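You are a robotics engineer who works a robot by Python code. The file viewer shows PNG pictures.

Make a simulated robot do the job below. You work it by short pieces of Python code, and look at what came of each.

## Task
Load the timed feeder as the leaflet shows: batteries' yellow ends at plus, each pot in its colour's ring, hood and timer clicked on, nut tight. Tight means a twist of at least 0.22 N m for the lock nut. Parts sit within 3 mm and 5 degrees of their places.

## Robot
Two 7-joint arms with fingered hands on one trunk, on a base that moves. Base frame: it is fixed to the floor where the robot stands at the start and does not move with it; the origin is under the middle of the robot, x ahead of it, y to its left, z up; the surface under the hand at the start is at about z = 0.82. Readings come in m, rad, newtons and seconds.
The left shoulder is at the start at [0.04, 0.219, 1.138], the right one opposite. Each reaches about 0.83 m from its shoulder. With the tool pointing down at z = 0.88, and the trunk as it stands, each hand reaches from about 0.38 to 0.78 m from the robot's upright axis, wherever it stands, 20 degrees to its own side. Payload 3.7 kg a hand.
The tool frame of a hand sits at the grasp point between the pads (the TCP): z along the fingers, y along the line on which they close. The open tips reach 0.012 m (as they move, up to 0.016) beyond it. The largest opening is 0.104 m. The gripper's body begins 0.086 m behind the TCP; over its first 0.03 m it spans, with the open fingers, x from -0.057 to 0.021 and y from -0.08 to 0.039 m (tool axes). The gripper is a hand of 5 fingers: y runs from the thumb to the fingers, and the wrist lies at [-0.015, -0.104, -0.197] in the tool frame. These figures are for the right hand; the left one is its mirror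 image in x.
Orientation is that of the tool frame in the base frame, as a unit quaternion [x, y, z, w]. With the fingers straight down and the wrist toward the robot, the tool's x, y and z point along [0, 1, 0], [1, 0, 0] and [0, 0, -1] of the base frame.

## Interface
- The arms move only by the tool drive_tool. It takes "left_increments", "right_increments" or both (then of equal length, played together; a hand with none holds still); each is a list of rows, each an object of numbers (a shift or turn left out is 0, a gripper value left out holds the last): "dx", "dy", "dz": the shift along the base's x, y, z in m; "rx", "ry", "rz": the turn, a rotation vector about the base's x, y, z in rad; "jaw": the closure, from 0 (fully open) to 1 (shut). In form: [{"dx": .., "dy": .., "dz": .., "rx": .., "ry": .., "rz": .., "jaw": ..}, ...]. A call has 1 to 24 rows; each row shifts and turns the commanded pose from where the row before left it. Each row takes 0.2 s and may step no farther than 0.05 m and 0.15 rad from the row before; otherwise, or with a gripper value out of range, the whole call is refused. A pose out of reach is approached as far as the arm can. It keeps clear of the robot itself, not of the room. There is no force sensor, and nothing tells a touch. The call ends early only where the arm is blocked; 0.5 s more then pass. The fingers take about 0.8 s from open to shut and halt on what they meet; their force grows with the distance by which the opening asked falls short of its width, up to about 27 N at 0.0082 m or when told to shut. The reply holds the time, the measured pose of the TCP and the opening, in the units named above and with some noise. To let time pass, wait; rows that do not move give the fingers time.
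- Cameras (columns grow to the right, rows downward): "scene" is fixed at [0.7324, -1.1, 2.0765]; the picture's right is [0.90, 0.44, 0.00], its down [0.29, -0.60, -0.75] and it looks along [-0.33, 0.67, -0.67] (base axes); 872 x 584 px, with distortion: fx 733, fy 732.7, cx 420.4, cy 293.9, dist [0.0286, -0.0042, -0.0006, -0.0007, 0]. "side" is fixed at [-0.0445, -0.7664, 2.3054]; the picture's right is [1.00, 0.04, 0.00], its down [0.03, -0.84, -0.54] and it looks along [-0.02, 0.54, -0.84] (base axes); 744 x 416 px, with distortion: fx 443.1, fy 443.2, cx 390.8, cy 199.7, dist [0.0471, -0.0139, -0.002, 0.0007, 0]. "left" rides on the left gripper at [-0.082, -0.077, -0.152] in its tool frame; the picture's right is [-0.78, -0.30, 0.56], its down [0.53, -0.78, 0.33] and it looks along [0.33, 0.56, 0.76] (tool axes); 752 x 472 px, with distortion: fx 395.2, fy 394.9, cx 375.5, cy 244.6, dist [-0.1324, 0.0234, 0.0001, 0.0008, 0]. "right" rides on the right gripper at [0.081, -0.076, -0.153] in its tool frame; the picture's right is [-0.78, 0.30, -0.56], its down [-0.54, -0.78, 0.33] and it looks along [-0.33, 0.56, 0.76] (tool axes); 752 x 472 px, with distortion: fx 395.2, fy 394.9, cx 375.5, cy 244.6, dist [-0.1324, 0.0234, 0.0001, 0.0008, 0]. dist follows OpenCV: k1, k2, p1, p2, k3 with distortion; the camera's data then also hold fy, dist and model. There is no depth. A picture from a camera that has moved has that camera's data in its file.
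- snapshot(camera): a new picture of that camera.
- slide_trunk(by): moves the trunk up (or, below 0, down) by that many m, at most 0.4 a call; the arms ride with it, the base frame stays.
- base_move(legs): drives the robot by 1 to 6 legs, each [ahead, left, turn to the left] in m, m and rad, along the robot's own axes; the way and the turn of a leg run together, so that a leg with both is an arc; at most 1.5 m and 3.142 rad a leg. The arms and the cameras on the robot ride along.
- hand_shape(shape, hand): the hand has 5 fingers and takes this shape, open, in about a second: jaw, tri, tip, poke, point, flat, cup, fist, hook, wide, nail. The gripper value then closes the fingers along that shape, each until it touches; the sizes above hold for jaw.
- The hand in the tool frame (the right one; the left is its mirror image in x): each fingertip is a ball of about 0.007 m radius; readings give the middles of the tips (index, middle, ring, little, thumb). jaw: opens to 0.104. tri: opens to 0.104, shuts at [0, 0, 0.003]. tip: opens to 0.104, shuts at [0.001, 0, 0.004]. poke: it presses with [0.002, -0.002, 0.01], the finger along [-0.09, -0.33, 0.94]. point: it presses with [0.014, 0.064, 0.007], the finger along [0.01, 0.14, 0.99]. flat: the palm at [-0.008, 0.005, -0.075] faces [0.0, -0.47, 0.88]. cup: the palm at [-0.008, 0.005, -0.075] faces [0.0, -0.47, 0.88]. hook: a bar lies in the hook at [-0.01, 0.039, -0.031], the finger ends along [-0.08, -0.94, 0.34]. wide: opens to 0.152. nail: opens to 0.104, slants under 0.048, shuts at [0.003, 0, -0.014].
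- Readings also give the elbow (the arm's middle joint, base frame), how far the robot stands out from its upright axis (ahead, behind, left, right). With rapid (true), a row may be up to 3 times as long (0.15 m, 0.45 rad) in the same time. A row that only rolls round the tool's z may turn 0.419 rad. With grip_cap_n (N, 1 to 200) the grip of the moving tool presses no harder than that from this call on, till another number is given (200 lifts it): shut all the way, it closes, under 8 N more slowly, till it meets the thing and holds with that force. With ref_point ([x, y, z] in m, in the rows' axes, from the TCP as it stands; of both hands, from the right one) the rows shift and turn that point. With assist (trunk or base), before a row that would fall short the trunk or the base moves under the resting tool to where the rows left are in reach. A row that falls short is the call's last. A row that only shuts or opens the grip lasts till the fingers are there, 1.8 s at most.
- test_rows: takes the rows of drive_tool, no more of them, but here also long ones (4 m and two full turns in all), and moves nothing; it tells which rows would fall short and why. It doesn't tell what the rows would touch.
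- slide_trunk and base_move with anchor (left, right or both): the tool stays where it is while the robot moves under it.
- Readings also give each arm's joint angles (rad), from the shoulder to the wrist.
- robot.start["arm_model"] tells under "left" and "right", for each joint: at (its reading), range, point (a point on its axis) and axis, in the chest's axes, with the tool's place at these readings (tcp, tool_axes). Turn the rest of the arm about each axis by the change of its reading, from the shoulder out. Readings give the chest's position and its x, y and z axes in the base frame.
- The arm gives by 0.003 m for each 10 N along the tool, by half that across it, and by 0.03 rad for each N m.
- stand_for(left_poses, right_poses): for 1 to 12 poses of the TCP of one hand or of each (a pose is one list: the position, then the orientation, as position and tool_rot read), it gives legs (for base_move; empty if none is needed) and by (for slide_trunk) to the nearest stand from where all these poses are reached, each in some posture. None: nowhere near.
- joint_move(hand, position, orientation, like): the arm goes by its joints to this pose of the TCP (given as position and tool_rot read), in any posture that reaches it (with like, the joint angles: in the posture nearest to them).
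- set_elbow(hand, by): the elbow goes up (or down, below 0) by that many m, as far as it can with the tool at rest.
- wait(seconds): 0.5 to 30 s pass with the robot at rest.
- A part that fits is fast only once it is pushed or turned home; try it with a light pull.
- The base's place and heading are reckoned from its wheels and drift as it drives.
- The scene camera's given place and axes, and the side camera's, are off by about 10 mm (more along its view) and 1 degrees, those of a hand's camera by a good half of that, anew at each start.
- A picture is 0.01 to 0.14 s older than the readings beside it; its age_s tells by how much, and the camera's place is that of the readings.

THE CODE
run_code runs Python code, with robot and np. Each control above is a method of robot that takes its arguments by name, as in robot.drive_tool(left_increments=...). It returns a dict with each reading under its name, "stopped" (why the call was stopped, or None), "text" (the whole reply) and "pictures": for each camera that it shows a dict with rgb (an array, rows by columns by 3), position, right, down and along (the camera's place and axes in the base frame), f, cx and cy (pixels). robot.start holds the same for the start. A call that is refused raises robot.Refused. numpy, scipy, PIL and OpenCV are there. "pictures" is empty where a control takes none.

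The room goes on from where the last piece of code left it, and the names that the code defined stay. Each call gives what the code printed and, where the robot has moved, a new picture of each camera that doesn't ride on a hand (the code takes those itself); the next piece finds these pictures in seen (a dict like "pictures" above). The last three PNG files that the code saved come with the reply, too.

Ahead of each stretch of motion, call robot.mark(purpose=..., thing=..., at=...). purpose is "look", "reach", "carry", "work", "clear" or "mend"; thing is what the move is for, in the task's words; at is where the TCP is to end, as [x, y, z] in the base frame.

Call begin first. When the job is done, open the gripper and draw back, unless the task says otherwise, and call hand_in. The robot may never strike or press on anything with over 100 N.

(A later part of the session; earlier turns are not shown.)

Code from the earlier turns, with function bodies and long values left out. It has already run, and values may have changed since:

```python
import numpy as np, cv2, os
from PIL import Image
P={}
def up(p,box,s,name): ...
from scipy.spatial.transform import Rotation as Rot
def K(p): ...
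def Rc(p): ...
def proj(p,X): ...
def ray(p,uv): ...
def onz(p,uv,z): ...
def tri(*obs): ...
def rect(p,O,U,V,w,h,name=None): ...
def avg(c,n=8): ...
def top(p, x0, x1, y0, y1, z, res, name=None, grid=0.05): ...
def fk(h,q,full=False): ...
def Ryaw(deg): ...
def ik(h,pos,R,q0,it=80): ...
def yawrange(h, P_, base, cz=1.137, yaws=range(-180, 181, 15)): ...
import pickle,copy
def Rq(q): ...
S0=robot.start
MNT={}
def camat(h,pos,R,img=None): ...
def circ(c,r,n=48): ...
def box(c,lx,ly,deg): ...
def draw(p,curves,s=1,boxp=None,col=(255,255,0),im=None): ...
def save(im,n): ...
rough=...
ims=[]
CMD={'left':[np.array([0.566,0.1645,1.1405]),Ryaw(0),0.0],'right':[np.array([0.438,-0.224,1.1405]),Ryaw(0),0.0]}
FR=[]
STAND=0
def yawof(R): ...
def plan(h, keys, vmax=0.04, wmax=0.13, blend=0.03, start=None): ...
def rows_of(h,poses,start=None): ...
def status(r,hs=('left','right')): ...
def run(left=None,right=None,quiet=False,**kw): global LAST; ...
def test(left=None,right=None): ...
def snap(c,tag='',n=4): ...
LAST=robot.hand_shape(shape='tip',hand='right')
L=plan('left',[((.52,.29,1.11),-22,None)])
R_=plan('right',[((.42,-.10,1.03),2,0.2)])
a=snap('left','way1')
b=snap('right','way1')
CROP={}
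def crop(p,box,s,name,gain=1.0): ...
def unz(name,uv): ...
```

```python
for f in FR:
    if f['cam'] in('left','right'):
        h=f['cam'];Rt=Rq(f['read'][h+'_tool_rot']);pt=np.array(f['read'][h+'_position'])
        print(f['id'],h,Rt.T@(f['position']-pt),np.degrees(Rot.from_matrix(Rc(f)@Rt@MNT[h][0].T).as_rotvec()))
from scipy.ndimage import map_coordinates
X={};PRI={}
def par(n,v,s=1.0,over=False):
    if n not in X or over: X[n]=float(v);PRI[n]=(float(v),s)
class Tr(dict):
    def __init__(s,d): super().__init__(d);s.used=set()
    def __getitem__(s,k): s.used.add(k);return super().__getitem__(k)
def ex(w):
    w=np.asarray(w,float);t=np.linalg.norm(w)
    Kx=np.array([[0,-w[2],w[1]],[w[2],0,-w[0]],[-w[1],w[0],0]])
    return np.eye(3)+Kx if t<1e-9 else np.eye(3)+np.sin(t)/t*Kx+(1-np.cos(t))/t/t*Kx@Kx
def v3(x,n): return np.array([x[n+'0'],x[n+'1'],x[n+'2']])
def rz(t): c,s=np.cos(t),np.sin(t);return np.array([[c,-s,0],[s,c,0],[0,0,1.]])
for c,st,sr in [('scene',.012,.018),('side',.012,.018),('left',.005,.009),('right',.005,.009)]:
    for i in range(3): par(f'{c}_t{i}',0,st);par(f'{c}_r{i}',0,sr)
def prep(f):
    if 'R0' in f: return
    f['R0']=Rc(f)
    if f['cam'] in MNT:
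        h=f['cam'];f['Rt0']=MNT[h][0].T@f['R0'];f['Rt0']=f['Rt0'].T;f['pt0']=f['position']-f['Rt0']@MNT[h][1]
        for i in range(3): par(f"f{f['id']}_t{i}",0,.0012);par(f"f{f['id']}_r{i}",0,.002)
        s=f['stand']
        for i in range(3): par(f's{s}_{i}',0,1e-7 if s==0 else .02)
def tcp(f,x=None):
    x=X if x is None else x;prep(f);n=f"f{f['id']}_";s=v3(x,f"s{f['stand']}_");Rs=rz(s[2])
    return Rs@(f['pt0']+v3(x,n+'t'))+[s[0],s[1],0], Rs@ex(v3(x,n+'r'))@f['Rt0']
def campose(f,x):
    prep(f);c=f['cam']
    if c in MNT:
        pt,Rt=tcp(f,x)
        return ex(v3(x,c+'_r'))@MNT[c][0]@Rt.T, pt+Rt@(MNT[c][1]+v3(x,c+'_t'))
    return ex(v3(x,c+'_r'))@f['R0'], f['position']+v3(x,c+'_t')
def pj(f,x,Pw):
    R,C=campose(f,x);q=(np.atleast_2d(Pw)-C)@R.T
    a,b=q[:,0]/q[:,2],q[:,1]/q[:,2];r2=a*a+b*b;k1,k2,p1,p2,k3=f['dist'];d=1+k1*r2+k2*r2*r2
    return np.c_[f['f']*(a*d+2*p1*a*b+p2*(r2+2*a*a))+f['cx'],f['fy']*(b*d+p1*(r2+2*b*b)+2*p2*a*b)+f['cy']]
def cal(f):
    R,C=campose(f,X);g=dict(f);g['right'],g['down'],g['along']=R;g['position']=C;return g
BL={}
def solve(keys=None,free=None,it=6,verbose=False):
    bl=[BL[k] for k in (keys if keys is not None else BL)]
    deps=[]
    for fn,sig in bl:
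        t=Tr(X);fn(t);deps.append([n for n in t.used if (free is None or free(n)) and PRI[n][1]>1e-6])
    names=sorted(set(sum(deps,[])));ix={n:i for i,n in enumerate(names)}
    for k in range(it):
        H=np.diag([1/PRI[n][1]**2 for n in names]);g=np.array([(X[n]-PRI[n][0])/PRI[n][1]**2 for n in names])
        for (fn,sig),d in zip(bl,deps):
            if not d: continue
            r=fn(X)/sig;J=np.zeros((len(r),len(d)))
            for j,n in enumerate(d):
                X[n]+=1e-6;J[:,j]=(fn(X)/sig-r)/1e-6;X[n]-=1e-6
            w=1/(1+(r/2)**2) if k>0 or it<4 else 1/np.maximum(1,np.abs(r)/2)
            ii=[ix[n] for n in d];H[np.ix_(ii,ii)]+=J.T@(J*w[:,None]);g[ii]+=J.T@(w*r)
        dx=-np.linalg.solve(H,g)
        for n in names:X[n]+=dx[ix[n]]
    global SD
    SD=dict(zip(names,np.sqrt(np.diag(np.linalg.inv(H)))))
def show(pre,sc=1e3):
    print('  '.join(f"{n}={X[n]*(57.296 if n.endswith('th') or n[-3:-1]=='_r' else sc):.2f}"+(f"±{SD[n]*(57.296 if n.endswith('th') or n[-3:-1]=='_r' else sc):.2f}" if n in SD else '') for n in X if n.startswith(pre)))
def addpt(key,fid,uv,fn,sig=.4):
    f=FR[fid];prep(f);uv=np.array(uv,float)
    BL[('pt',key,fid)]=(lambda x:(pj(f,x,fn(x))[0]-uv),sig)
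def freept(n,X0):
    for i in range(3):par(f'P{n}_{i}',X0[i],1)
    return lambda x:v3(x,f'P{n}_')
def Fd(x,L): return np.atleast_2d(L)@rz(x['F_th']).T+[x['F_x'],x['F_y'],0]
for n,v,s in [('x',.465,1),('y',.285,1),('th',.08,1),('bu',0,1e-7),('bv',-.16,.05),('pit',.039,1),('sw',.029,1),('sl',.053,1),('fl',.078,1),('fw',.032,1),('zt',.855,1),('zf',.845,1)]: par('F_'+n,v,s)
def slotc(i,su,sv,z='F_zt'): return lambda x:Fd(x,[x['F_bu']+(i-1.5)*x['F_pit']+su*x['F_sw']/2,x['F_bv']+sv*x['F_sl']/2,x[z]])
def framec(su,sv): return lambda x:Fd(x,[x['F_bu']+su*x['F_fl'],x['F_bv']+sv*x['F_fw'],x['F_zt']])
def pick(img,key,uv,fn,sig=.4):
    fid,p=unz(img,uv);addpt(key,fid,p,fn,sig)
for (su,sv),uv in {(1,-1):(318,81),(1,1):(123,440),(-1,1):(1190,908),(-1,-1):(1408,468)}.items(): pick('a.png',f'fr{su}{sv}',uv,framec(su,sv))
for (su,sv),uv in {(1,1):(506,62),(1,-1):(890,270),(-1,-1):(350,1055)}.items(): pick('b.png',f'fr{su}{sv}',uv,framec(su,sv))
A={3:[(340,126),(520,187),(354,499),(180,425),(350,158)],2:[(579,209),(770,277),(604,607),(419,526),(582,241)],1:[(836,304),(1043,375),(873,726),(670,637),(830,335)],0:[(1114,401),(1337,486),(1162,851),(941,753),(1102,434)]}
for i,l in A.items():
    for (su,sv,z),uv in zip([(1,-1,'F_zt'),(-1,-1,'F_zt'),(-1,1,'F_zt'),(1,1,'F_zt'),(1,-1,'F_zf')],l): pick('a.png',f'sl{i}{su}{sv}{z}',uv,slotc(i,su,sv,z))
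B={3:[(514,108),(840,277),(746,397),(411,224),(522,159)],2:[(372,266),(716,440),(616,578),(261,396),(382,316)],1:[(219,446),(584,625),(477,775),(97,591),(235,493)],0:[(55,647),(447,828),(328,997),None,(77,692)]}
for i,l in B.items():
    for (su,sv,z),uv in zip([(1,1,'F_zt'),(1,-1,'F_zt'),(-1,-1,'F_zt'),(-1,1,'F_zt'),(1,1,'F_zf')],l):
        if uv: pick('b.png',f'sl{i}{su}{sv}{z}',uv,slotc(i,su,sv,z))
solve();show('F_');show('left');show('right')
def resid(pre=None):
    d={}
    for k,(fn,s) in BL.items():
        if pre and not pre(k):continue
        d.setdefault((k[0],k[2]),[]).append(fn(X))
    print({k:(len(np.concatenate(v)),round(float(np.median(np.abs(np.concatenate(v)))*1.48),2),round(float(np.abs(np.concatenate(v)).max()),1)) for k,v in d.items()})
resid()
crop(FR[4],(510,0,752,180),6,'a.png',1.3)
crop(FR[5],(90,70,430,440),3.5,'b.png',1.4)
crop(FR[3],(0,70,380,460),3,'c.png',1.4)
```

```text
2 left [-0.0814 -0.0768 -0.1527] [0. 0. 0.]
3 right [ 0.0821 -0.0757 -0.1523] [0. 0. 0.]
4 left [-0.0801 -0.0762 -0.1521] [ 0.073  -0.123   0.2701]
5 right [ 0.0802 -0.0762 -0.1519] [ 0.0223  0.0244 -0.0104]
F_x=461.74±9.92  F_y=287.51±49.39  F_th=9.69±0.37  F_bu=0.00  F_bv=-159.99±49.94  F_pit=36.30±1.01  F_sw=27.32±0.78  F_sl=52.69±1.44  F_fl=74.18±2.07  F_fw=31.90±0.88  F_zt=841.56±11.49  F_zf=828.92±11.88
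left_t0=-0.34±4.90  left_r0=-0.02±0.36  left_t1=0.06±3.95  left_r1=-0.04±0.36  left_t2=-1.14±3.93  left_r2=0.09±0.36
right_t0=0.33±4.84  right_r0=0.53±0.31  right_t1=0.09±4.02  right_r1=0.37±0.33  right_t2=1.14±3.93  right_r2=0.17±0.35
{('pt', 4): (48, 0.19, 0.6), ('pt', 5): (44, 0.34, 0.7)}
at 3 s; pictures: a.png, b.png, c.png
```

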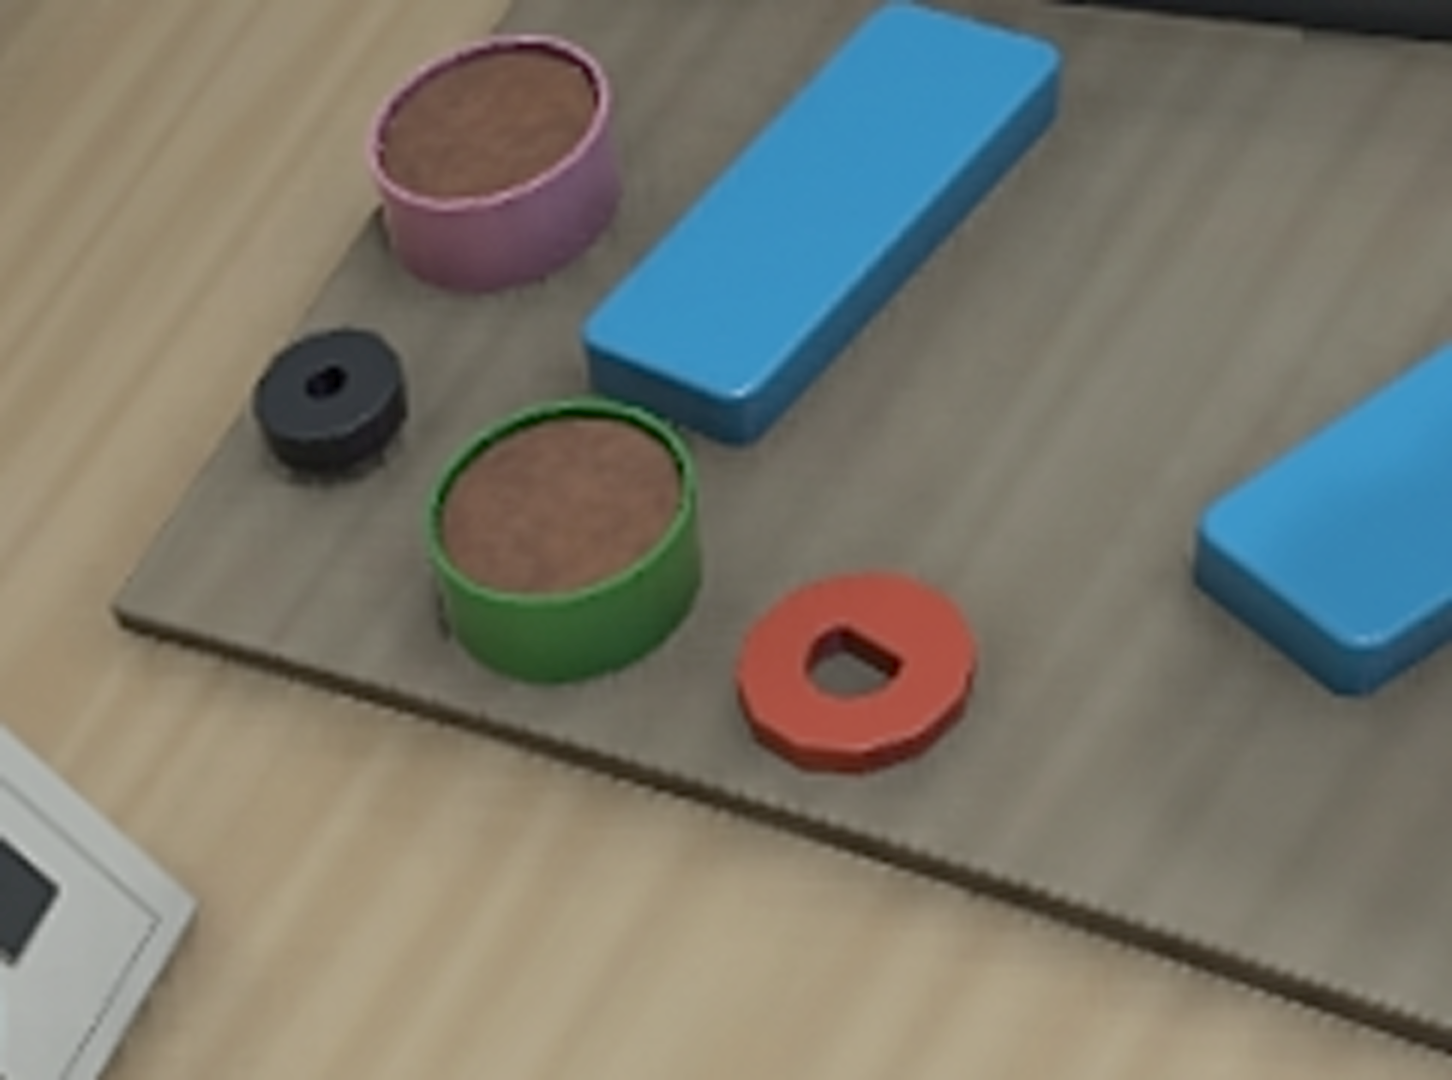

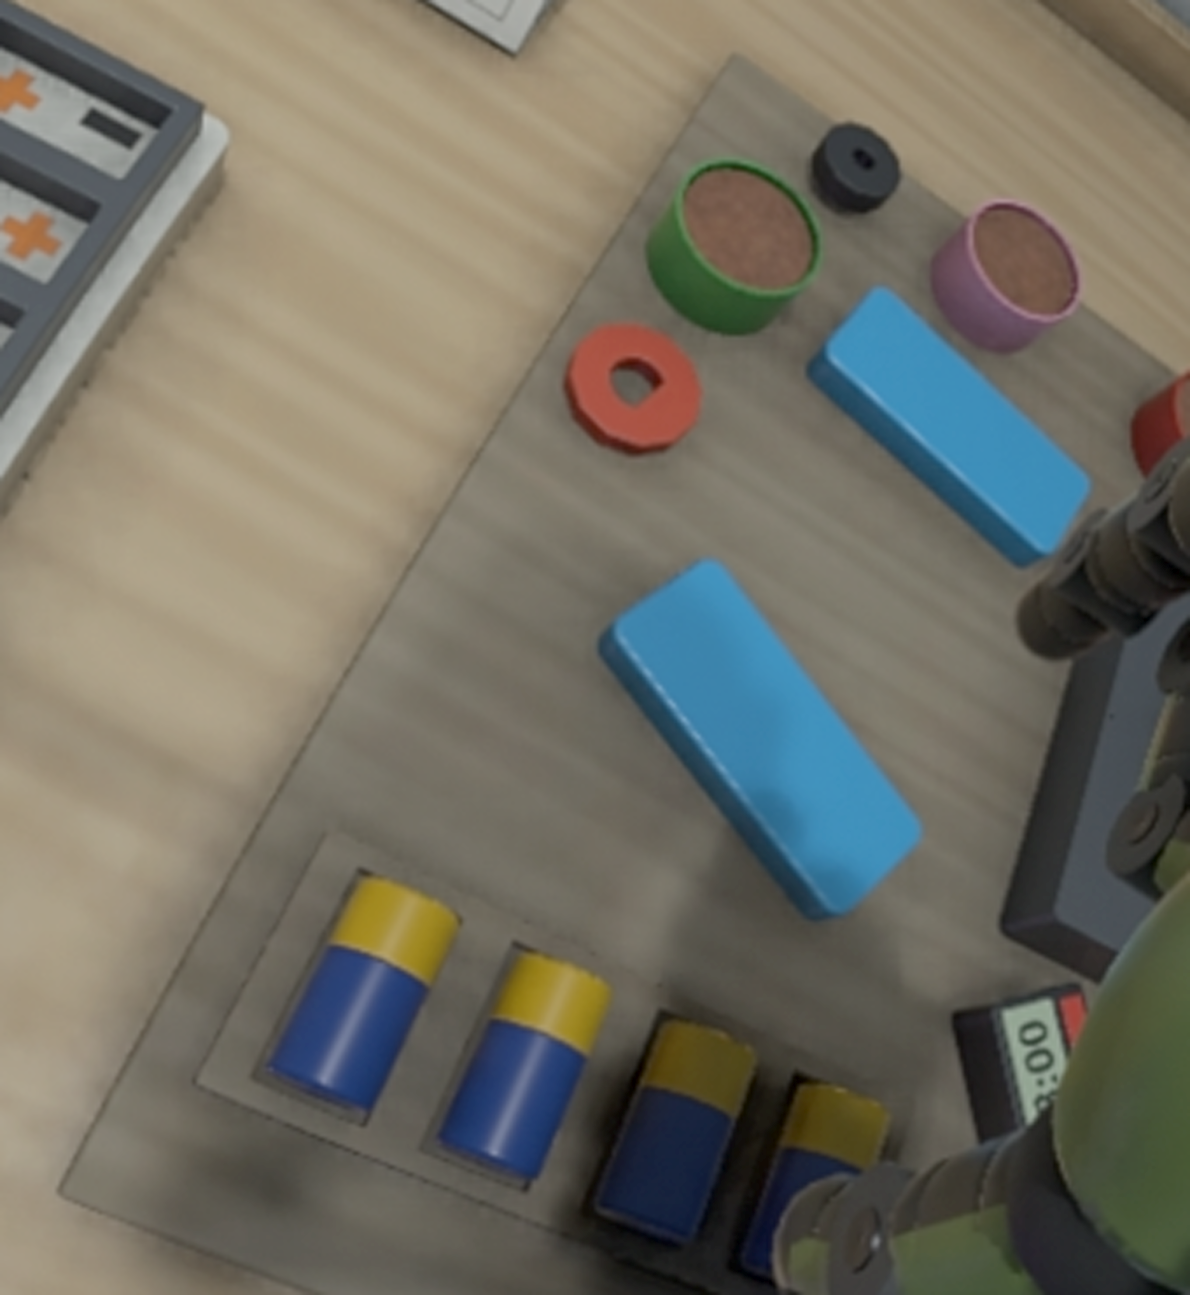

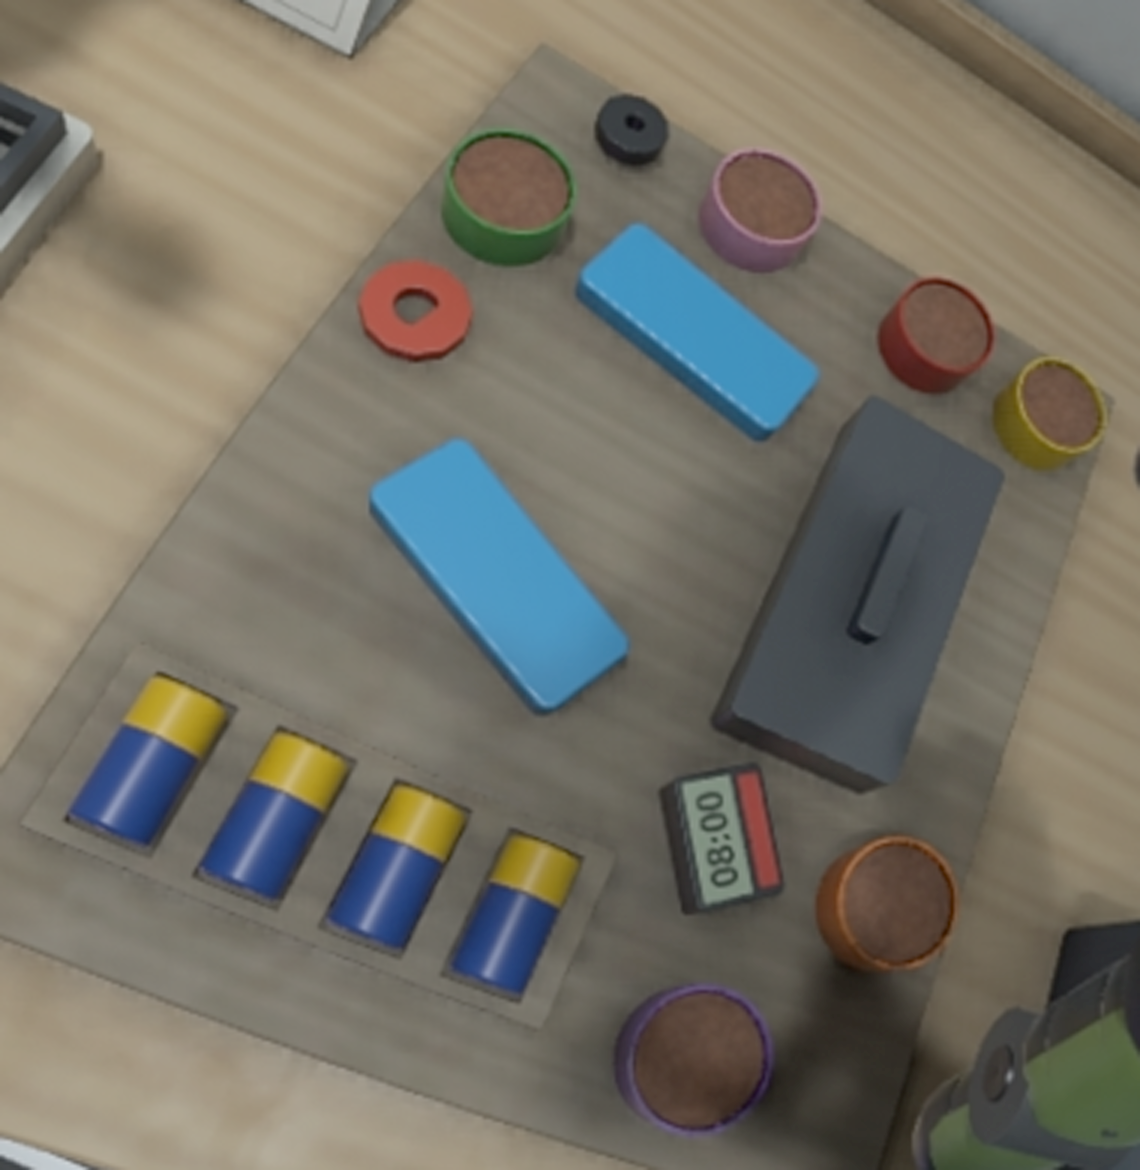

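```python
from scipy.spatial import ConvexHull
from scipy.ndimage import gaussian_filter1d
MNT['left']=(MNT['left'][0],np.array([-.0815,-.0765,-.1524]));MNT['right']=(MNT['right'][0],np.array([.0812,-.0761,-.1524]))
def prep(f):
    if 'R0' in f: return
    f['R0']=Rc(f)
    if f['cam'] in MNT:
        h=f['cam'];Ra=f['R0'].T@MNT[h][0];pa=f['position']-Ra@MNT[h][1]
        Rb=Rq(f['read'][h+'_tool_rot']);pb=np.array(f['read'][h+'_position'])
        f['Rt0']=ex(.5*Rot.from_matrix(Rb@Ra.T).as_rotvec())@Ra
        f['pt0']=.5*(pb+f['position']-f['Rt0']@MNT[h][1])
        for i in range(3): par(f"f{f['id']}_t{i}",0,.0009);par(f"f{f['id']}_r{i}",0,.0018)
        s=f['stand']
        for i in range(3): par(f's{s}_{i}',0,1e-7 if s==0 else .02)
for f in FR: f.pop('R0',None)
HM={'right':[(752,472),(752,340),(720,335),(600,225),(520,170),(470,170),(400,200),(372,220),(372,275),(400,330),(380,385),(300,410),(300,472)]}
HM['left']=[(751-a,b) for a,b in HM['right']]
def fmask(f):
    if 'mask' not in f:
        m=np.ones(f['rgb'].shape[:2],np.uint8)
        if f['cam'] in HM: cv2.fillPoly(m,[np.array(HM[f['cam']],np.int32)],0)
        m[:3]=0;m[-3:]=0;m[:,:3]=0;m[:,-3:]=0;f['mask']=m
    return f['mask']
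def hide(f,poly): cv2.fillPoly(fmask(f),[np.array(poly,np.int32)],0)
EDG={}
def edge(f,key,fn,w=None,W=2.5,hull=False,sig=.5,step=3.,minG=4,keep=None,closed=False):
    # fn(x)->polyline (n,3); side A lies left of travel seen from above; w.(A-B)>0
    prep(f);V=fn(X);R,C=campose(f,X);q=(V-C)@R.T
    k=('ed',key,f['id']);BL.pop(k,None);EDG.pop(k,None)
    good=(q[:,2]>.03)&(np.hypot(q[:,0],q[:,1])<1.35*q[:,2])
    if good.sum()<2:return 0
    uv=pj(f,X,V)
    if hull:
        if not good.all():return 0
        hv=ConvexHull(uv).vertices[::-1];segs=list(zip(hv,np.roll(hv,-1)))
    else: segs=[(i,(i+1)%len(V)) for i in range(len(V)-(0 if closed else 1)) if good[i] and good[(i+1)%len(V)]]
    I=[];acc=step/2
    for a,b in segs:
        l=np.linalg.norm(uv[b]-uv[a])
        while acc<l: I.append((a,b,acc/l));acc+=step
        acc-=l
    if not I:return 0
    a,b,t=[np.array(z) for z in zip(*I)]
    P3=V[a]*(1-t[:,None])+V[b]*t[:,None];p=pj(f,X,P3);T=pj(f,X,P3+(V[b]-V[a])*1e-3)-p;T/=np.linalg.norm(T,axis=1)[:,None]
    N=np.c_[T[:,1],-T[:,0]];m=fmask(f);H_,W_=m.shape
    ok=(p[:,0]>0)&(p[:,0]<W_-1)&(p[:,1]>0)&(p[:,1]<H_-1)
    ok[ok]=m[np.round(p[ok,1]).astype(int),np.round(p[ok,0]).astype(int)]>0
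    if keep is not None: ok&=keep(P3,p)
    a,b,t,p,T,N=a[ok],b[ok],t[ok],p[ok],T[ok],N[ok]
    if len(a)<2:return 0
    s=np.arange(-W-1.5,W+1.51,.25);im=f['rgb'].astype(np.float32)
    pr=0
    for o in(-1,0,1):
        g=p[:,None]+o*T[:,None]+s[None,:,None]*N[:,None]
        pr=pr+cv2.remap(im,g[...,0].astype(np.float32),g[...,1].astype(np.float32),cv2.INTER_CUBIC,borderMode=cv2.BORDER_REPLICATE)/3
    G=gaussian_filter1d(pr,2,axis=1,order=1)*4
    G=np.linalg.norm(G,axis=2)/1.7 if w is None else G@(np.array(w)/np.abs(w).sum()*(1 if min(w)*max(w)>=0 else 2))
    pk=np.zeros_like(G,bool);pk[:,1:-1]=(G[:,1:-1]>=G[:,:-2])&(G[:,1:-1]>G[:,2:]);pk&=np.abs(s)<=W
    sc=np.where(pk,G*np.exp(-s**2/(2*(W*.7)**2)),-1);j=sc.argmax(1);r=np.arange(len(j));ok=(sc[r,j]>0)&(G[r,j]>minG)
    j=np.clip(j,1,len(s)-2);den=G[r,j-1]-2*G[r,j]+G[r,j+1];d=s[j]+.25*.5*(G[r,j-1]-G[r,j+1])/np.where(den==0,-1,den)
    a,b,t,N,e=a[ok],b[ok],t[ok][:,None],N[ok],(p+d[:,None]*N)[ok]
    if len(a)<2:return 0
    def res(x):
        V=fn(x);return ((pj(f,x,V[a]*(1-t)+V[b]*t)-e)*N).sum(1)
    BL[k]=(res,sig);EDG[k]=(e,fn,hull,closed);return len(a)
def overlay(f,box,s,name=None,pre=None,gain=1.3,lines=True):
    x0,y0,x1,y1=[int(v) for v in box];x0=max(x0,0);y0=max(y0,0)
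    im=cv2.resize(f['rgb'][y0:y1,x0:x1],None,fx=s,fy=s,interpolation=cv2.INTER_CUBIC);im=(255*(im/255.)**(1/gain)).astype(np.uint8)
    g=cal(f)
    for k,(e,fn,hull,closed) in EDG.items():
        if k[2]!=f['id'] or (pre and not k[1].startswith(pre)):continue
        V=fn(X)
        if hull: hv=ConvexHull(pj(f,X,V)).vertices;V=V[np.r_[hv,hv[0]]]
        elif closed:V=np.vstack([V,V[:1]])
        V=np.vstack([np.linspace(V[i],V[i+1],4) for i in range(len(V)-1)])
        if lines: draw(g,[V],s,(x0,y0,x1,y1),im=im)
        for u in (e-[x0,y0]+.5)*s-.5: cv2.circle(im,(int(round(u[0])),int(round(u[1]))),1,(255,0,255),-1)
    if name: CROP[name]=(f['id'],x0,y0,s);save(im,name)
    return im
def ring(r,z,n=40,c=(0,0),a0=0): a=a0+np.arange(n)*2*np.pi/n;return np.c_[c[0]+r*np.cos(a),c[1]+r*np.sin(a),np.full(n,z)]
def rrect(lx,ly,z,r=0,c=(0,0)):
    o=[]
    for k,(su,sv) in enumerate([(1,1),(-1,1),(-1,-1),(1,-1)]):
        for a in (np.linspace(0,np.pi/2,5) if r else [0]): o.append([c[0]+su*(lx/2-r)+r*np.cos(a+k*np.pi/2),c[1]+sv*(ly/2-r)+r*np.sin(a+k*np.pi/2),z])
    return np.array(o)
def Ob(x,n,L,z='M_z'): return np.atleast_2d(L)@rz(x[n+'_th']).T+[x[n+'_x'],x[n+'_y'],x[z]]
def obj(n,xx,yy,th=None): par(n+'_x',xx,.1,True);par(n+'_y',yy,.1,True);par(n+'_th',np.radians(th or 0),1e-7 if th is None else .5,True)
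obj('M',.55,-.165,4.5);par('M_z',.826,.01);par('M_lx',.41,.1);par('M_ly',.33,.1)
matc=lambda su,sv:(lambda x:Ob(x,'M',[su*x['M_lx']/2,sv*x['M_ly']/2,0]))
for img,su,sv,uv in [('a.png',1,1,(112,606)),('b.png',1,1,(735,54)),('c.png',1,1,(545,44)),('b.png',-1,1,(60,1192)),('c.png',1,-1,(1113,400))]: pick(img,f'M{su}{sv}',uv,matc(su,sv),.6)
addpt('M11',2,(571,189.5),matc(1,1),.8)
lf=freept('lfBR',(.67,.07,.82));nh=freept('nuth',(.72,-.04,.84))
for img,uv in [('a.png',(195,905)),('b.png',(514,52)),('c.png',(352,54))]: pick(img,'lf',uv,lf,.6)
for img,uv in [('a.png',(326,381)),('b.png',(863,158)),('c.png',(634,122))]: pick(img,'nh',uv,nh,.4)
for uv,su,sv in [((471,363),-1,1),((653,416),1,1),((625,549.5),1,-1),((416.5,477.5),-1,-1)]: addpt(f'M{su}{sv}',6,uv,matc(su,sv),.8)
for uv,su,sv in [((529.5,321.5),-1,1),((592.5,333),1,1)]: addpt(f'fr{su}{sv}',6,uv,framec(su,sv),.8)
solve();show('F_');show('M_');show('left');show('right');show('scene');resid()
g=cal(FR[3])
for n,uv,z in [('green',(510,181),.03),('pink',(766,194),.03),('red',(943,326),.03),('yellow',(1060,405),.03),('orange',(896,902),.03),('purple',(704,1060),.03),('washer',(415,305),.005),('nut',(634,122),.014),('ice1',(497,570),.014),('ice2',(700,324),.014),('timer',(730,838),.022),('hood',(865,588),.03),('b0',(150,757),.013),('b1',(277,815),.013),('b2',(398,865),.013),('b3',(515,913),.013)]:
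    print(n,onz(g,unz('c.png',uv)[1],X['M_z']+z))
```

```text
F_x=460.39±9.00  F_y=286.20±49.33  F_th=9.69±0.29  F_bu=0.00  F_bv=-159.99±49.94  F_pit=36.16±0.25  F_sw=27.21±0.22  F_sl=52.41±0.39  F_fl=73.89±0.52  F_fw=31.73±0.27  F_zt=844.87±4.34  F_zf=832.25±4.42
M_x=545.74±3.53  M_y=-168.17±3.53  M_th=4.63±0.30  M_z=819.54±4.44  M_lx=410.42±2.57  M_ly=329.29±2.10
left_t0=-2.30±3.60  left_r0=0.04±0.25  left_t1=0.30±3.25  left_r1=-0.11±0.32  left_t2=-2.64±3.51  left_r2=0.18±0.30
right_t0=0.67±3.46  right_r0=0.50±0.26  right_t1=-2.04±3.46  right_r1=0.10±0.22  right_t2=-0.41±3.52  right_r2=0.19±0.26
scene_t0=1.32±9.16  scene_r0=0.37±0.31  scene_t1=5.45±8.96  scene_r1=0.19±0.30  scene_t2=-8.19±9.03  scene_r2=0.10±0.33
{('pt', 4): (54, 0.16, 0.6), ('pt', 5): (52, 0.32, 0.8), ('pt', 3): (8, 0.17, 0.2), ('pt', 2): (2, 0.22, 0.2), ('pt', 6): (12, 0.46, 0.8)}
green [[ 0.6448 -0.0265  0.8495]]
pink [[ 0.716  -0.1109  0.8495]]
red [[ 0.7128 -0.211   0.8495]]
yellow [[ 0.7149 -0.28    0.8495]]
orange [[ 0.4667 -0.3025  0.8495]]
purple [[ 0.3865 -0.2595  0.8495]]
washer [[ 0.5873 -0.0252  0.8245]]
nut [[ 0.7188 -0.044   0.8335]]
ice1 [[ 0.509  -0.1113  0.8335]]
ice2 [[ 0.6487 -0.1205  0.8335]]
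timer [[ 0.4613 -0.2346  0.8415]]
hood [[ 0.5754 -0.2358  0.8495]]
b0 [[ 0.3955 -0.0532  0.8325]]
b1 [[ 0.3983 -0.0964  0.8325]]
b2 [[ 0.402  -0.1381  0.8325]]
b3 [[ 0.4052 -0.1802  0.8325]]
at 3 s; pictures: none, as the robot has not moved
```

```python
POTS={'green':(.6448,-.0265),'pink':(.716,-.1109),'red':(.7128,-.211),'yellow':(.7149,-.28),'orange':(.4667,-.3025),'purple':(.3865,-.2595)}
for n,v in POTS.items(): obj(n,*v)
par('pot_r',.025,.003);par('pot_h',.03,.005)
obj('wash',.5873,-.0252);par('wash_r',.021,.003);par('wash_h',.005,.003)
obj('nut',.7188,-.044);par('nut_r',.016,.003);par('nut_h',.014,.005)
obj('ice1',.509,-.1113,67);obj('ice2',.6487,-.1205,84.5);par('ice_l',.104,.005);par('ice_w',.042,.005);par('ice_h',.014,.005)
obj('hood',.5754,-.2358,4);par('hood_l',.157,.01);par('hood_w',.072,.01);par('hood_h',.03,.01)
obj('timer',.4613,-.2346,39);par('timer_l',.043,.005);par('timer_w',.032,.005);par('timer_h',.022,.005)
for i,v in enumerate([(.3955,-.0532),(.3983,-.0964),(.402,-.1381),(.4052,-.1802)]): obj(f'b{i}',*v,4.6)
par('bat_r',.013,.002);par('bat_l',.05,.003)
def cylV(n,r,h): return lambda x:Ob(x,n,np.vstack([ring(x[r],0),ring(x[r],x[h])]))
def boxV(n,k,r=0): return lambda x:Ob(x,n,np.vstack([rrect(x[k+'_l'],x[k+'_w'],0,r),rrect(x[k+'_l'],x[k+'_w'],x[k+'_h'],r)]))
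def batL(x):
    c=ring(x['bat_r'],0,32);return np.vstack([np.c_[np.full(32,s*x['bat_l']/2),c[:,0],c[:,1]] for s in(-1,1)])
def batV(n): return lambda x:Ob(x,n,batL(x)+[0,0,x['bat_r']])
OBJ={n:(cylV(n,'pot_r','pot_h'),w) for n,w in dict(green=(-1,2,-1),pink=(1,-2,1),red=(2,-1,-1),yellow=(1,1,-2),orange=(2,-1,-1),purple=(0,-1,1)).items()}
OBJ.update(wash=(cylV('wash','wash_r','wash_h'),(2,-1,-1)),nut=(cylV('nut','nut_r','nut_h'),(-1,-1,-1)),ice1=(boxV('ice1','ice',.005),(-1,0,1)),ice2=(boxV('ice2','ice',.005),(-1,0,1)),hood=(boxV('hood','hood'),(-2,-1,0)),timer=(boxV('timer','timer'),(-1,-1,-1)))
for i in range(4): OBJ[f'b{i}']=(batV(f'b{i}'),None)
def fitobjs(f,names,W=2.5):
    for n in names: edge(f,n,OBJ[n][0],OBJ[n][1],W,hull=True,sig=.8)
def matedges(f,W=2.5): edge(f,'mat',lambda x:Ob(x,'M',np.vstack([np.linspace(a,b,12)[:-1] for a,b in zip(rrect(x['M_lx'],x['M_ly'],0),np.roll(rrect(x['M_lx'],x['M_ly'],0),-1,0))])),(-1,-1,-1),W,closed=True,step=8,sig=1.)
def bayedges(f,W=1.5,slots=range(4),outer=True):
    for i in slots:
        cs=[(1,1),(-1,1),(-1,-1),(1,-1)]
        for k in range(4):
            a,b=cs[k],cs[(k+1)%4]
            fn=(lambda i,a,b:lambda x:np.vstack([slotc(i,*a)(x)*.85+slotc(i,*b)(x)*.15,slotc(i,*a)(x)*.15+slotc(i,*b)(x)*.85]))(i,a,b)
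            V=fn(X);C=campose(f,X)[1];t=V[1]-V[0];nin=np.array([-t[1],t[0],0]);nin/=np.linalg.norm(nin)
            d=C-V.mean(0);vis=d@nin/d[2]   # >0: this wall is seen
            if vis<-.03: edge(f,f'slot{i}{k}',fn,(1,1,1),W)
            elif vis>.2:
                edge(f,f'slot{i}{k}',fn,(-1,-1,-1),W,minG=3)
                fn2=(lambda i,a,b:lambda x:np.vstack([slotc(i,*a,'F_zf')(x)*.65+slotc(i,*b,'F_zf')(x)*.35,slotc(i,*a,'F_zf')(x)*.35+slotc(i,*b,'F_zf')(x)*.65]))(i,a,b)
                edge(f,f'slotf{i}{k}',fn2,(1,1,1),W,sig=.8)
par('F_R',.116,.01);par('F_Ri',.111,.01);par('F_zr',.885,.03);par('F_zb',.83,.02)
def rimedges(f,W=2.5,**k):
    edge(f,'rimo',lambda x:Fd(x,ring(x['F_R'],x['F_zr'],96)),(1,1,1),W,closed=True,step=5,**k)
    edge(f,'rimi',lambda x:Fd(x,ring(x['F_Ri'],x['F_zr'],96)),(-1,-1,-1),W,closed=True,step=5,**k)
# rim points by hand to start with
def circpt(key,fid,uv,r,z):
    f=FR[fid];prep(f)
    def res(x):
        V=pj(f,x,Fd(x,ring(x[r],x[z],720)));i=np.linalg.norm(V-uv,axis=1).argmin();t=V[(i+1)%720]-V[i-1];t/=np.linalg.norm(t)
        return np.array([(V[i]-uv)@[t[1],-t[0]]])
    BL[('cp',key,fid)]=(res,.6)
for j,uv in enumerate([(34,520),(530,39),(1100,630),(110,250),(940,215),(107,805)]): circpt(f'ro{j}',4,(np.array(uv)+.5)/4-.5+[445,270],'F_R','F_zr')
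for j,uv in enumerate([(277,10),(240,185),(130,305),(5,405)]): circpt(f'ro{j}',5,(np.array(uv)+.5)/6-.5+[0,55],'F_R','F_zr')
for j,uv in enumerate([(248,360),(1112,440),(620,120),(740,690)]): circpt(f'ro{j}',6,(np.array(uv)+.5)/9-.5+[495,245],'F_R','F_zr')
solve();show('F_');X['F_Ri']=X['F_R']-.005
for k in [k for k in BL if k[0]=='cp']:del BL[k]
allo=list(OBJ)
VIS={2:['green','pink','nut','wash','ice2'],3:allo,4:['green','pink','nut','wash','ice2'],5:['green','pink','nut','wash','ice1','b0','b1'],6:allo}
for W in(4,2.5,2):
    for i,l in VIS.items():
        fitobjs(FR[i],l,W);matedges(FR[i],W)
    for i in(2,4,5):bayedges(FR[i])
    for i in(2,4,5,6):rimedges(FR[i],2)
    solve(it=4)
for p_ in['F_','M_','left','right','scene','pot','ice','wash','nut','hood','timer','bat','b0','b1','f']:show(p_)
resid()
overlay(FR[3],(0,70,380,460),3,'a.png');overlay(FR[4],(440,0,752,472),3,'b.png');overlay(FR[6],(400,240,680,560),4,'c.png')
```

```text
F_x=461.25±3.23  F_y=283.04±3.56  F_th=9.65±0.29  F_bu=0.00  F_bv=-156.93±1.11  F_pit=36.12±0.24  F_sw=27.19±0.21  F_sl=52.34±0.37  F_fl=73.82±0.49  F_fw=31.70±0.26  F_zt=845.58±4.20  F_zf=832.98±4.28  F_R=117.03±0.84  F_Ri=111.00  F_zr=861.85±4.20  F_zb=830.00
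F_x=460.86±2.88  F_y=282.11±2.89  F_th=9.77±0.24  F_bu=0.00  F_bv=-157.34±0.76  F_pit=36.35±0.18  F_sw=27.24±0.15  F_sl=52.85±0.26  F_fl=74.27±0.39  F_fw=31.92±0.21  F_zt=842.95±3.82  F_zf=830.16±3.86  F_R=116.81±0.57  F_Ri=111.16±0.55  F_zr=859.50±3.78  F_zb=830.00
M_x=545.65±2.93  M_y=-170.52±3.01  M_th=4.72±0.24  M_z=819.81±3.89  M_lx=413.23±2.00  M_ly=332.88±1.63
left_t0=-1.96±2.78  left_r0=-0.04±0.17  left_t1=-0.37±2.82  left_r1=-0.22±0.16  left_t2=-2.82±3.26  left_r2=0.16±0.20
right_t0=-1.24±3.05  right_r0=0.59±0.17  right_t1=-2.41±3.06  right_r1=0.10±0.13  right_t2=-0.20±3.25  right_r2=0.08±0.20
scene_t0=8.11±6.07  scene_r0=0.47±0.08  scene_t1=3.92±6.45  scene_r1=0.42±0.19  scene_t2=-3.43±5.41  scene_r2=0.11±0.18
pot_r=25.00±0.13  pot_h=28.78±0.29
ice1_x=509.34±2.86  ice1_y=-116.01±2.91  ice1_th=68.97±0.29  ice2_x=647.20±2.87  ice2_y=-124.98±2.92  ice2_th=83.09±0.30  ice_l=103.36±0.53  ice_w=39.45±0.28  ice_h=17.93±0.39
wash_x=586.03±2.76  wash_y=-29.88±2.78  wash_th=0.00  wash_r=19.85±0.15  wash_h=9.10±0.46
nut_x=718.05±2.86  nut_y=-48.19±2.85  nut_th=0.00  nut_r=15.28±0.16  nut_h=15.02±0.50
hood_x=581.65±3.04  hood_y=-242.49±3.15  hood_th=4.35±0.28  hood_l=157.45±0.89  hood_w=72.85±0.46  hood_h=29.86±0.57
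timer_x=461.06±3.09  timer_y=-237.47±3.19  timer_th=38.17±0.64  timer_l=49.01±0.65  timer_w=37.45±0.53  timer_h=13.54±1.02
bat_r=14.08±0.08  bat_l=47.40±0.27
b0_x=394.38±2.92  b0_y=-56.50±2.92  b0_th=4.68±0.40
b1_x=397.59±2.95  b1_y=-98.28±2.97  b1_th=4.66±0.42
f4_t0=-0.31±1.04  f4_r0=-0.08±0.09  f4_t1=0.17±1.05  f4_r1=-0.03±0.10  f4_t2=-0.72±0.79  f4_r2=0.26±0.08  f5_t0=0.69±0.83  f5_r0=0.12±0.09  f5_t1=-0.88±0.86  f5_r1=0.10±0.09  f5_t2=-0.20±0.83  f5_r2=0.19±0.08  f3_t0=-0.45±0.76  f3_r0=-0.10±0.09  f3_t1=0.47±0.77  f3_r1=-0.06±0.08  f3_t2=0.11±0.75  f3_r2=-0.16±0.08  f2_t0=0.19±0.83  f2_r0=0.04±0.09  f2_t1=-0.09±0.83  f2_r1=0.05±0.09  f2_t2=0.49±0.74  f2_r2=-0.21±0.08
{('pt', 4): (54, 0.32, 0.9), ('pt', 5): (52, 0.33, 3.1), ('pt', 3): (8, 1.18, 1.9), ('pt', 2): (2, 2.06, 1.7), ('pt', 6): (12, 0.86, 1.1), ('ed', 2): (421, 0.36, 1.9), ('ed', 3): (984, 0.38, 2.3), ('ed', 4): (572, 0.22, 2.2), ('ed', 5): (713, 0.3, 2.0), ('ed', 6): (623, 0.49, 2.5)}
at 3 s; pictures: a.png, b.png, c.png
```

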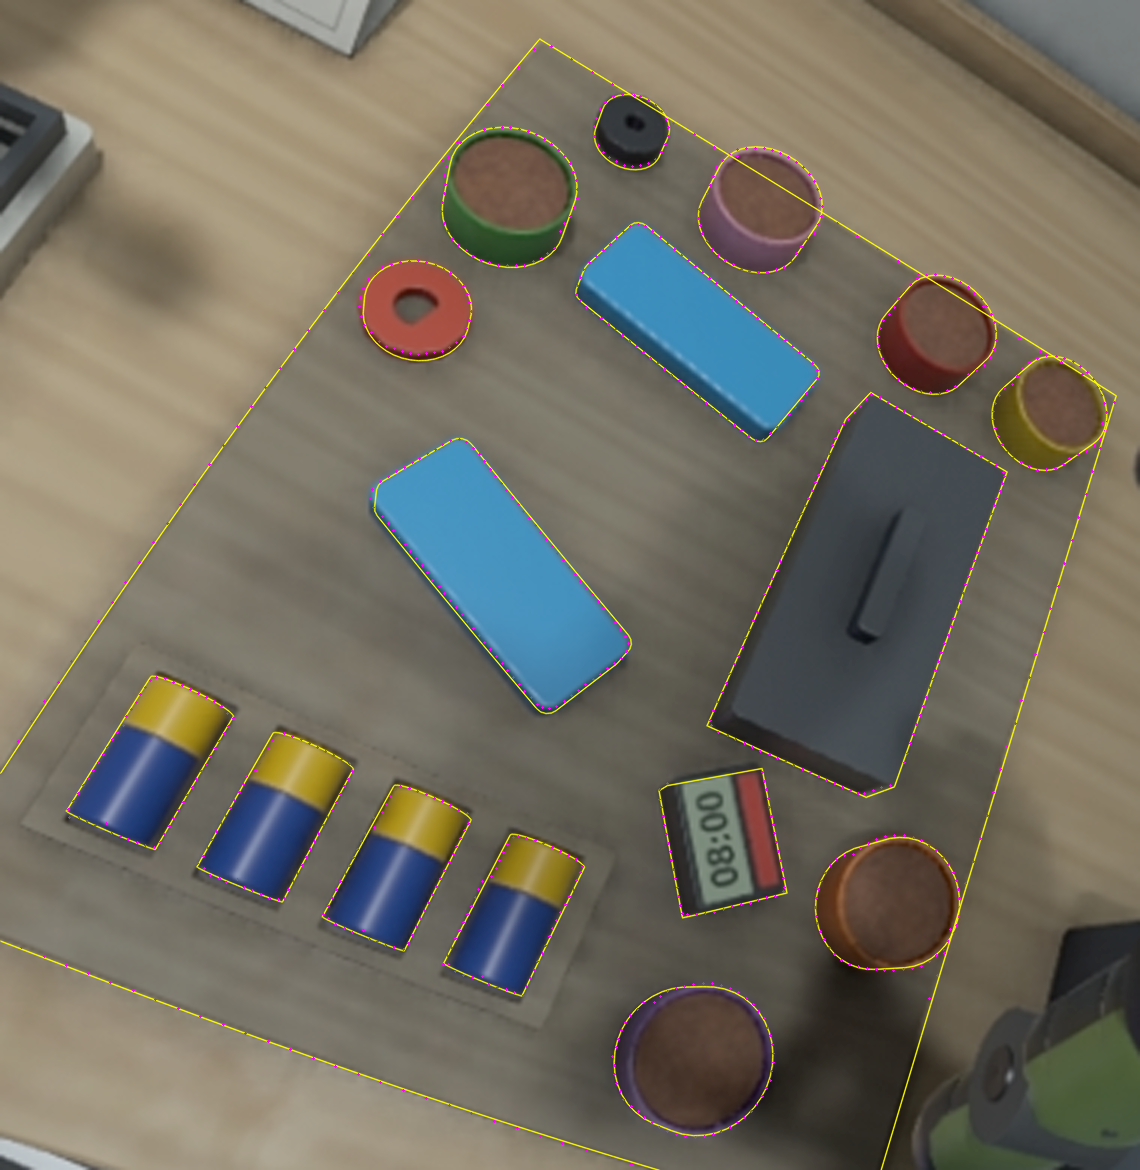

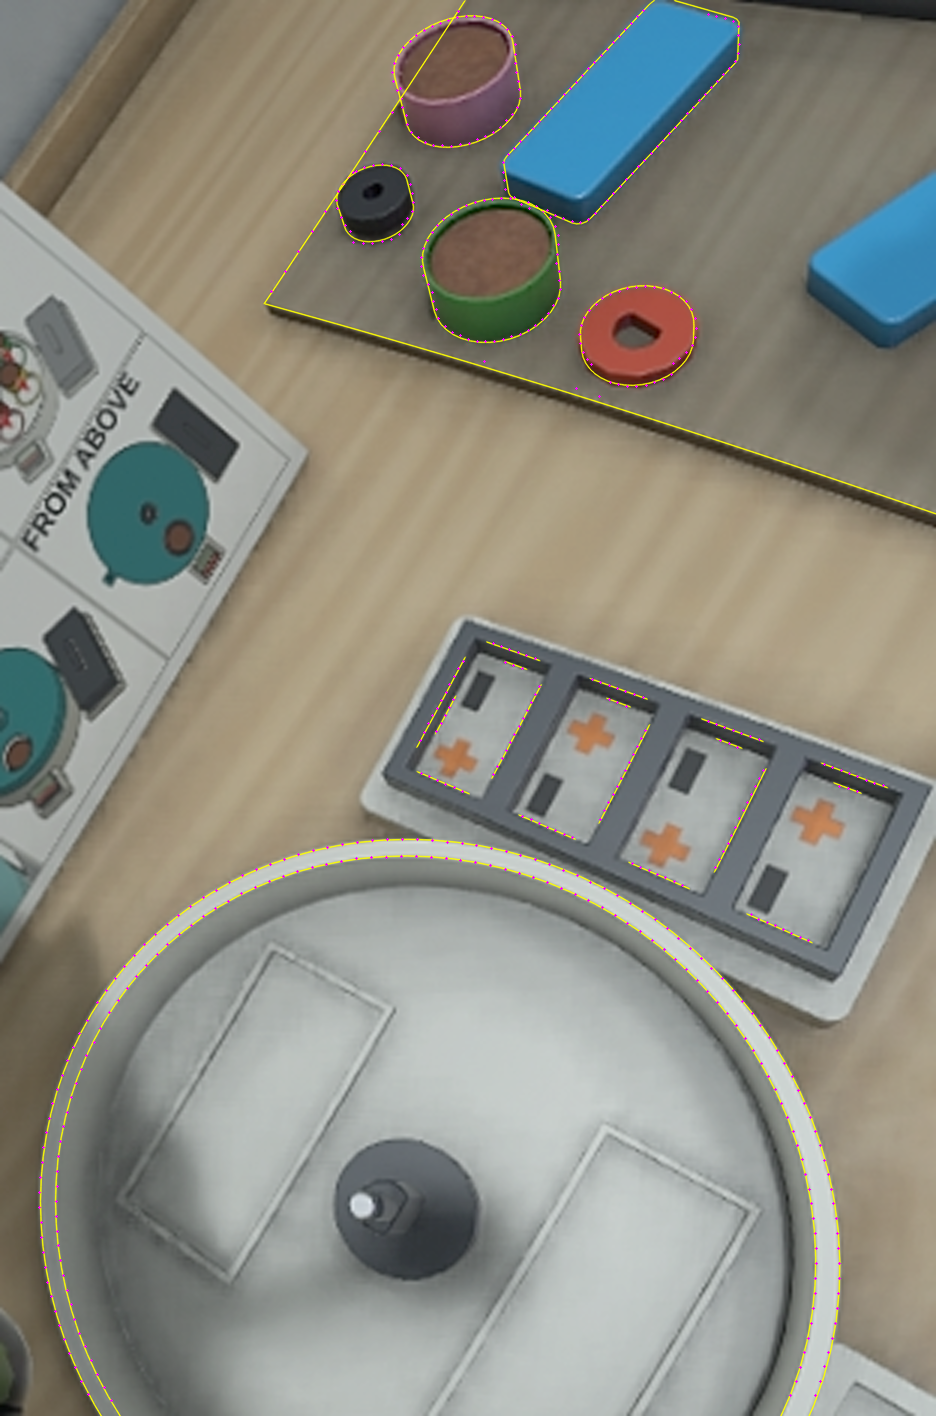

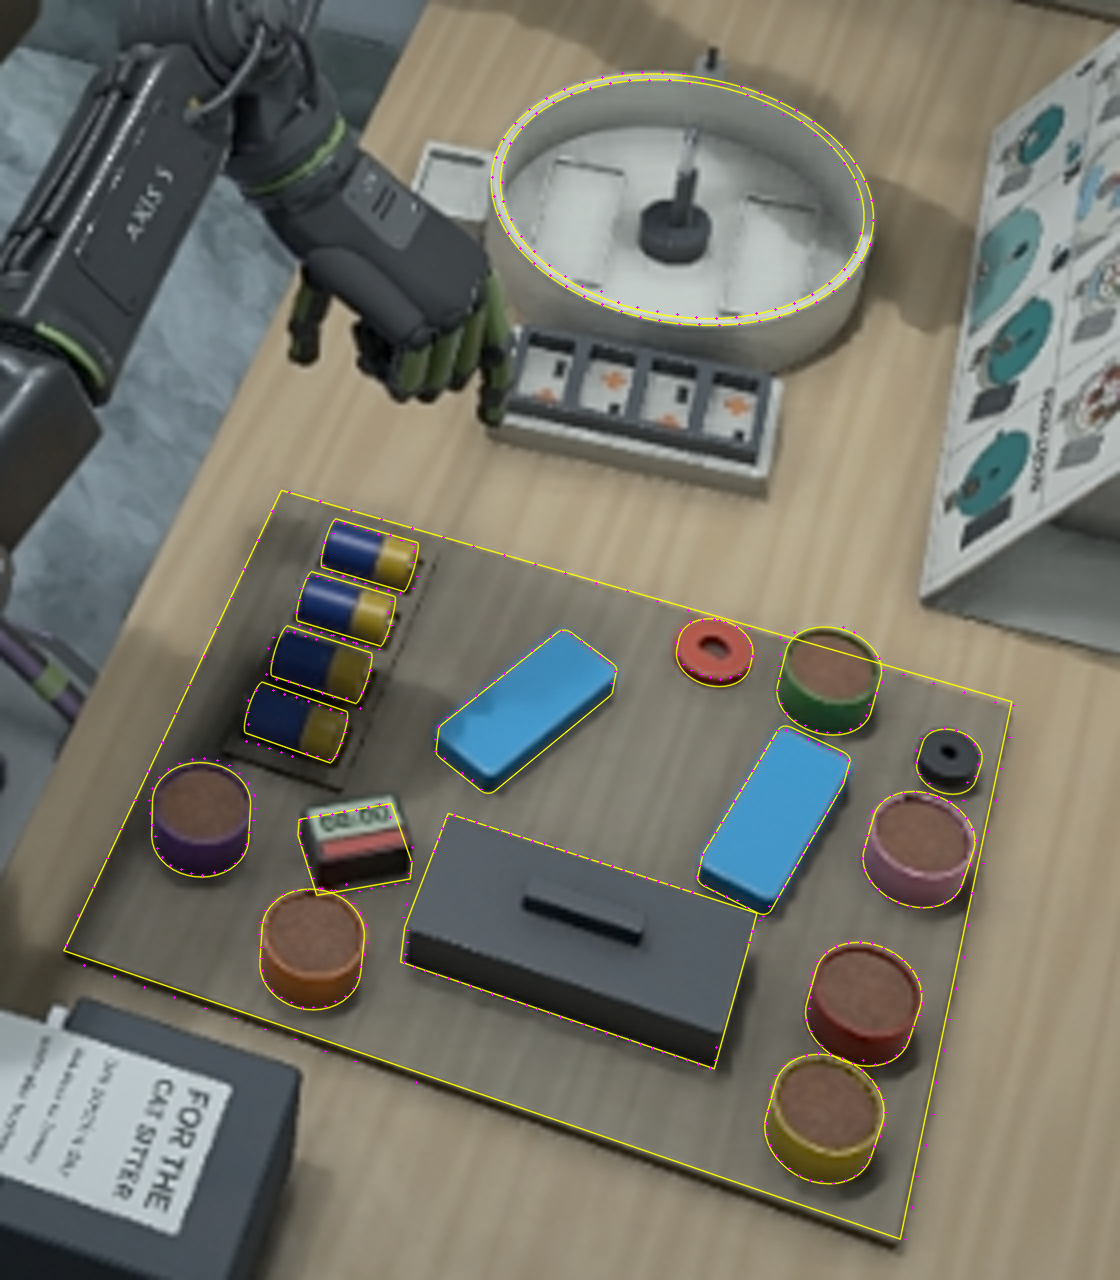

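```python
a=overlay(FR[3],(110,95,220,205),7,lines=False,gain=1);b=overlay(FR[5],(130,305,240,415),7,lines=False,gain=1.0)
save(np.hstack([a,b]),'a.png')
np.set_printoptions(linewidth=200)
print(FR[3]['rgb'][135,142:156].T);print(FR[3]['rgb'][135,186:198].T)
print(FR[5]['rgb'][260,185:200].T)
print(FR[5]['rgb'][365,165:178].T);print(FR[5]['rgb'][365,200:213].T)
```

```text
[[85 84 82 81 81 72 59 49 46 61 71 75 85 92]
 [80 79 78 78 80 77 71 70 76 90 87 72 66 65]
 [67 66 66 64 64 56 45 38 38 50 52 45 46 48]]
[[86 83 76 41 38 66 78 84 88 87 85 85]
 [60 58 58 42 58 88 88 82 81 80 78 78]
 [46 46 44 20 28 58 65 67 69 68 66 66]]
[[120 116 113 108  93  84  95 101 101 100 101 102 100 100 100]
 [108 105 102  98  84  77  89  96  96  96  96  97  96  95  95]
 [ 88  85  83  80  68  62  74  82  82  81  82  83  82  81  81]]
[[72 69 58 50 49 42 32 25 22 22 21 20 21]
 [68 65 54 47 46 43 36 33 34 36 36 36 37]
 [60 57 48 42 47 52 56 63 70 76 80 82 83]]
[[14 14 14 14 16 22 37 58 67 68 67 67 66]
 [32 31 29 28 26 28 40 57 64 66 65 64 64]
 [76 73 69 64 58 52 51 58 59 58 57 57 56]]
at 3 s; pictures: a.png
```

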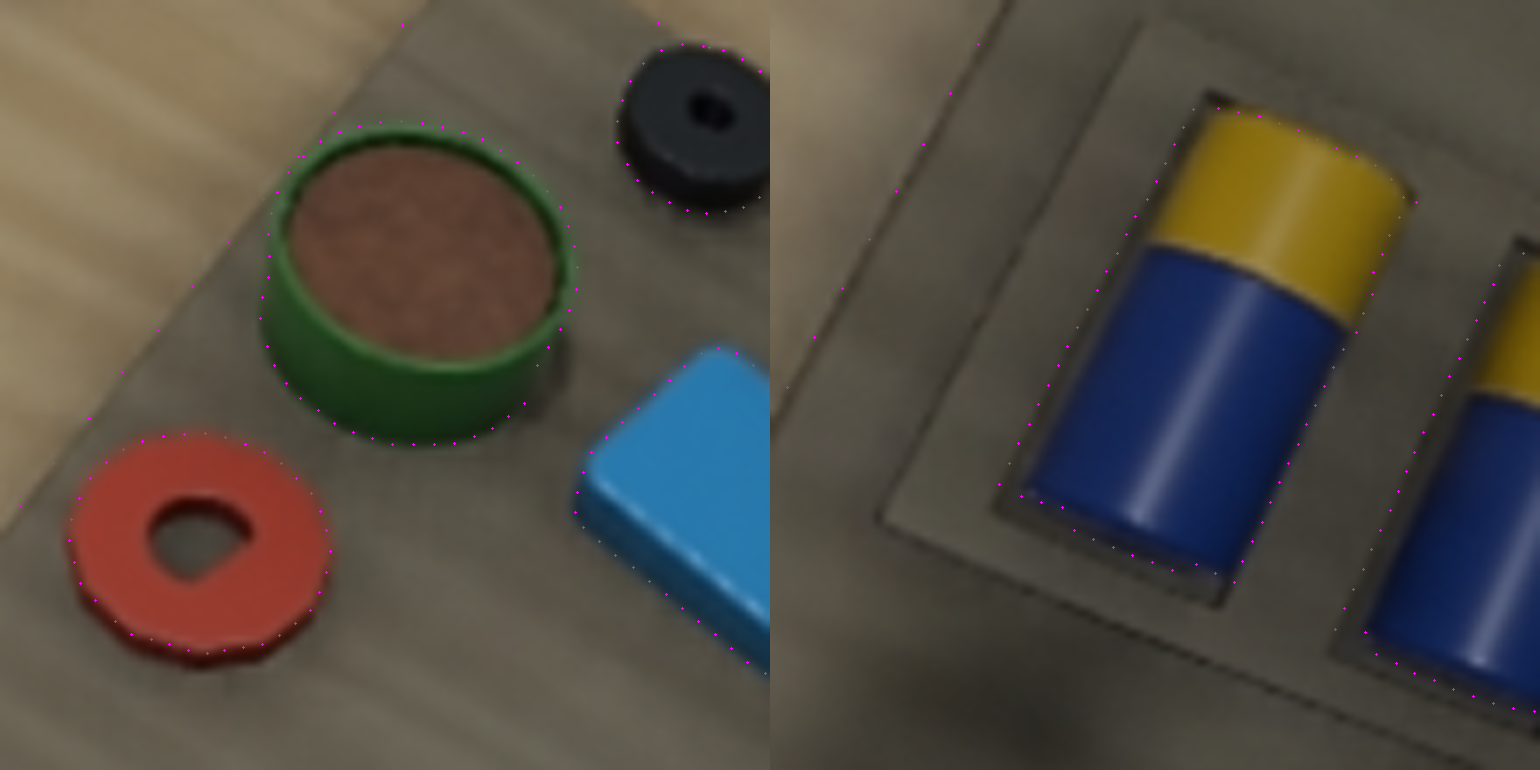

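```python
s=snap('side','way1',8)
crop(s,(320,50,560,416),4,'a.png',1.6)
crop(FR[6],(200,140,560,584),3,'b.png',1.6)
```

```text
at 3 s; pictures: a.png, b.png
```

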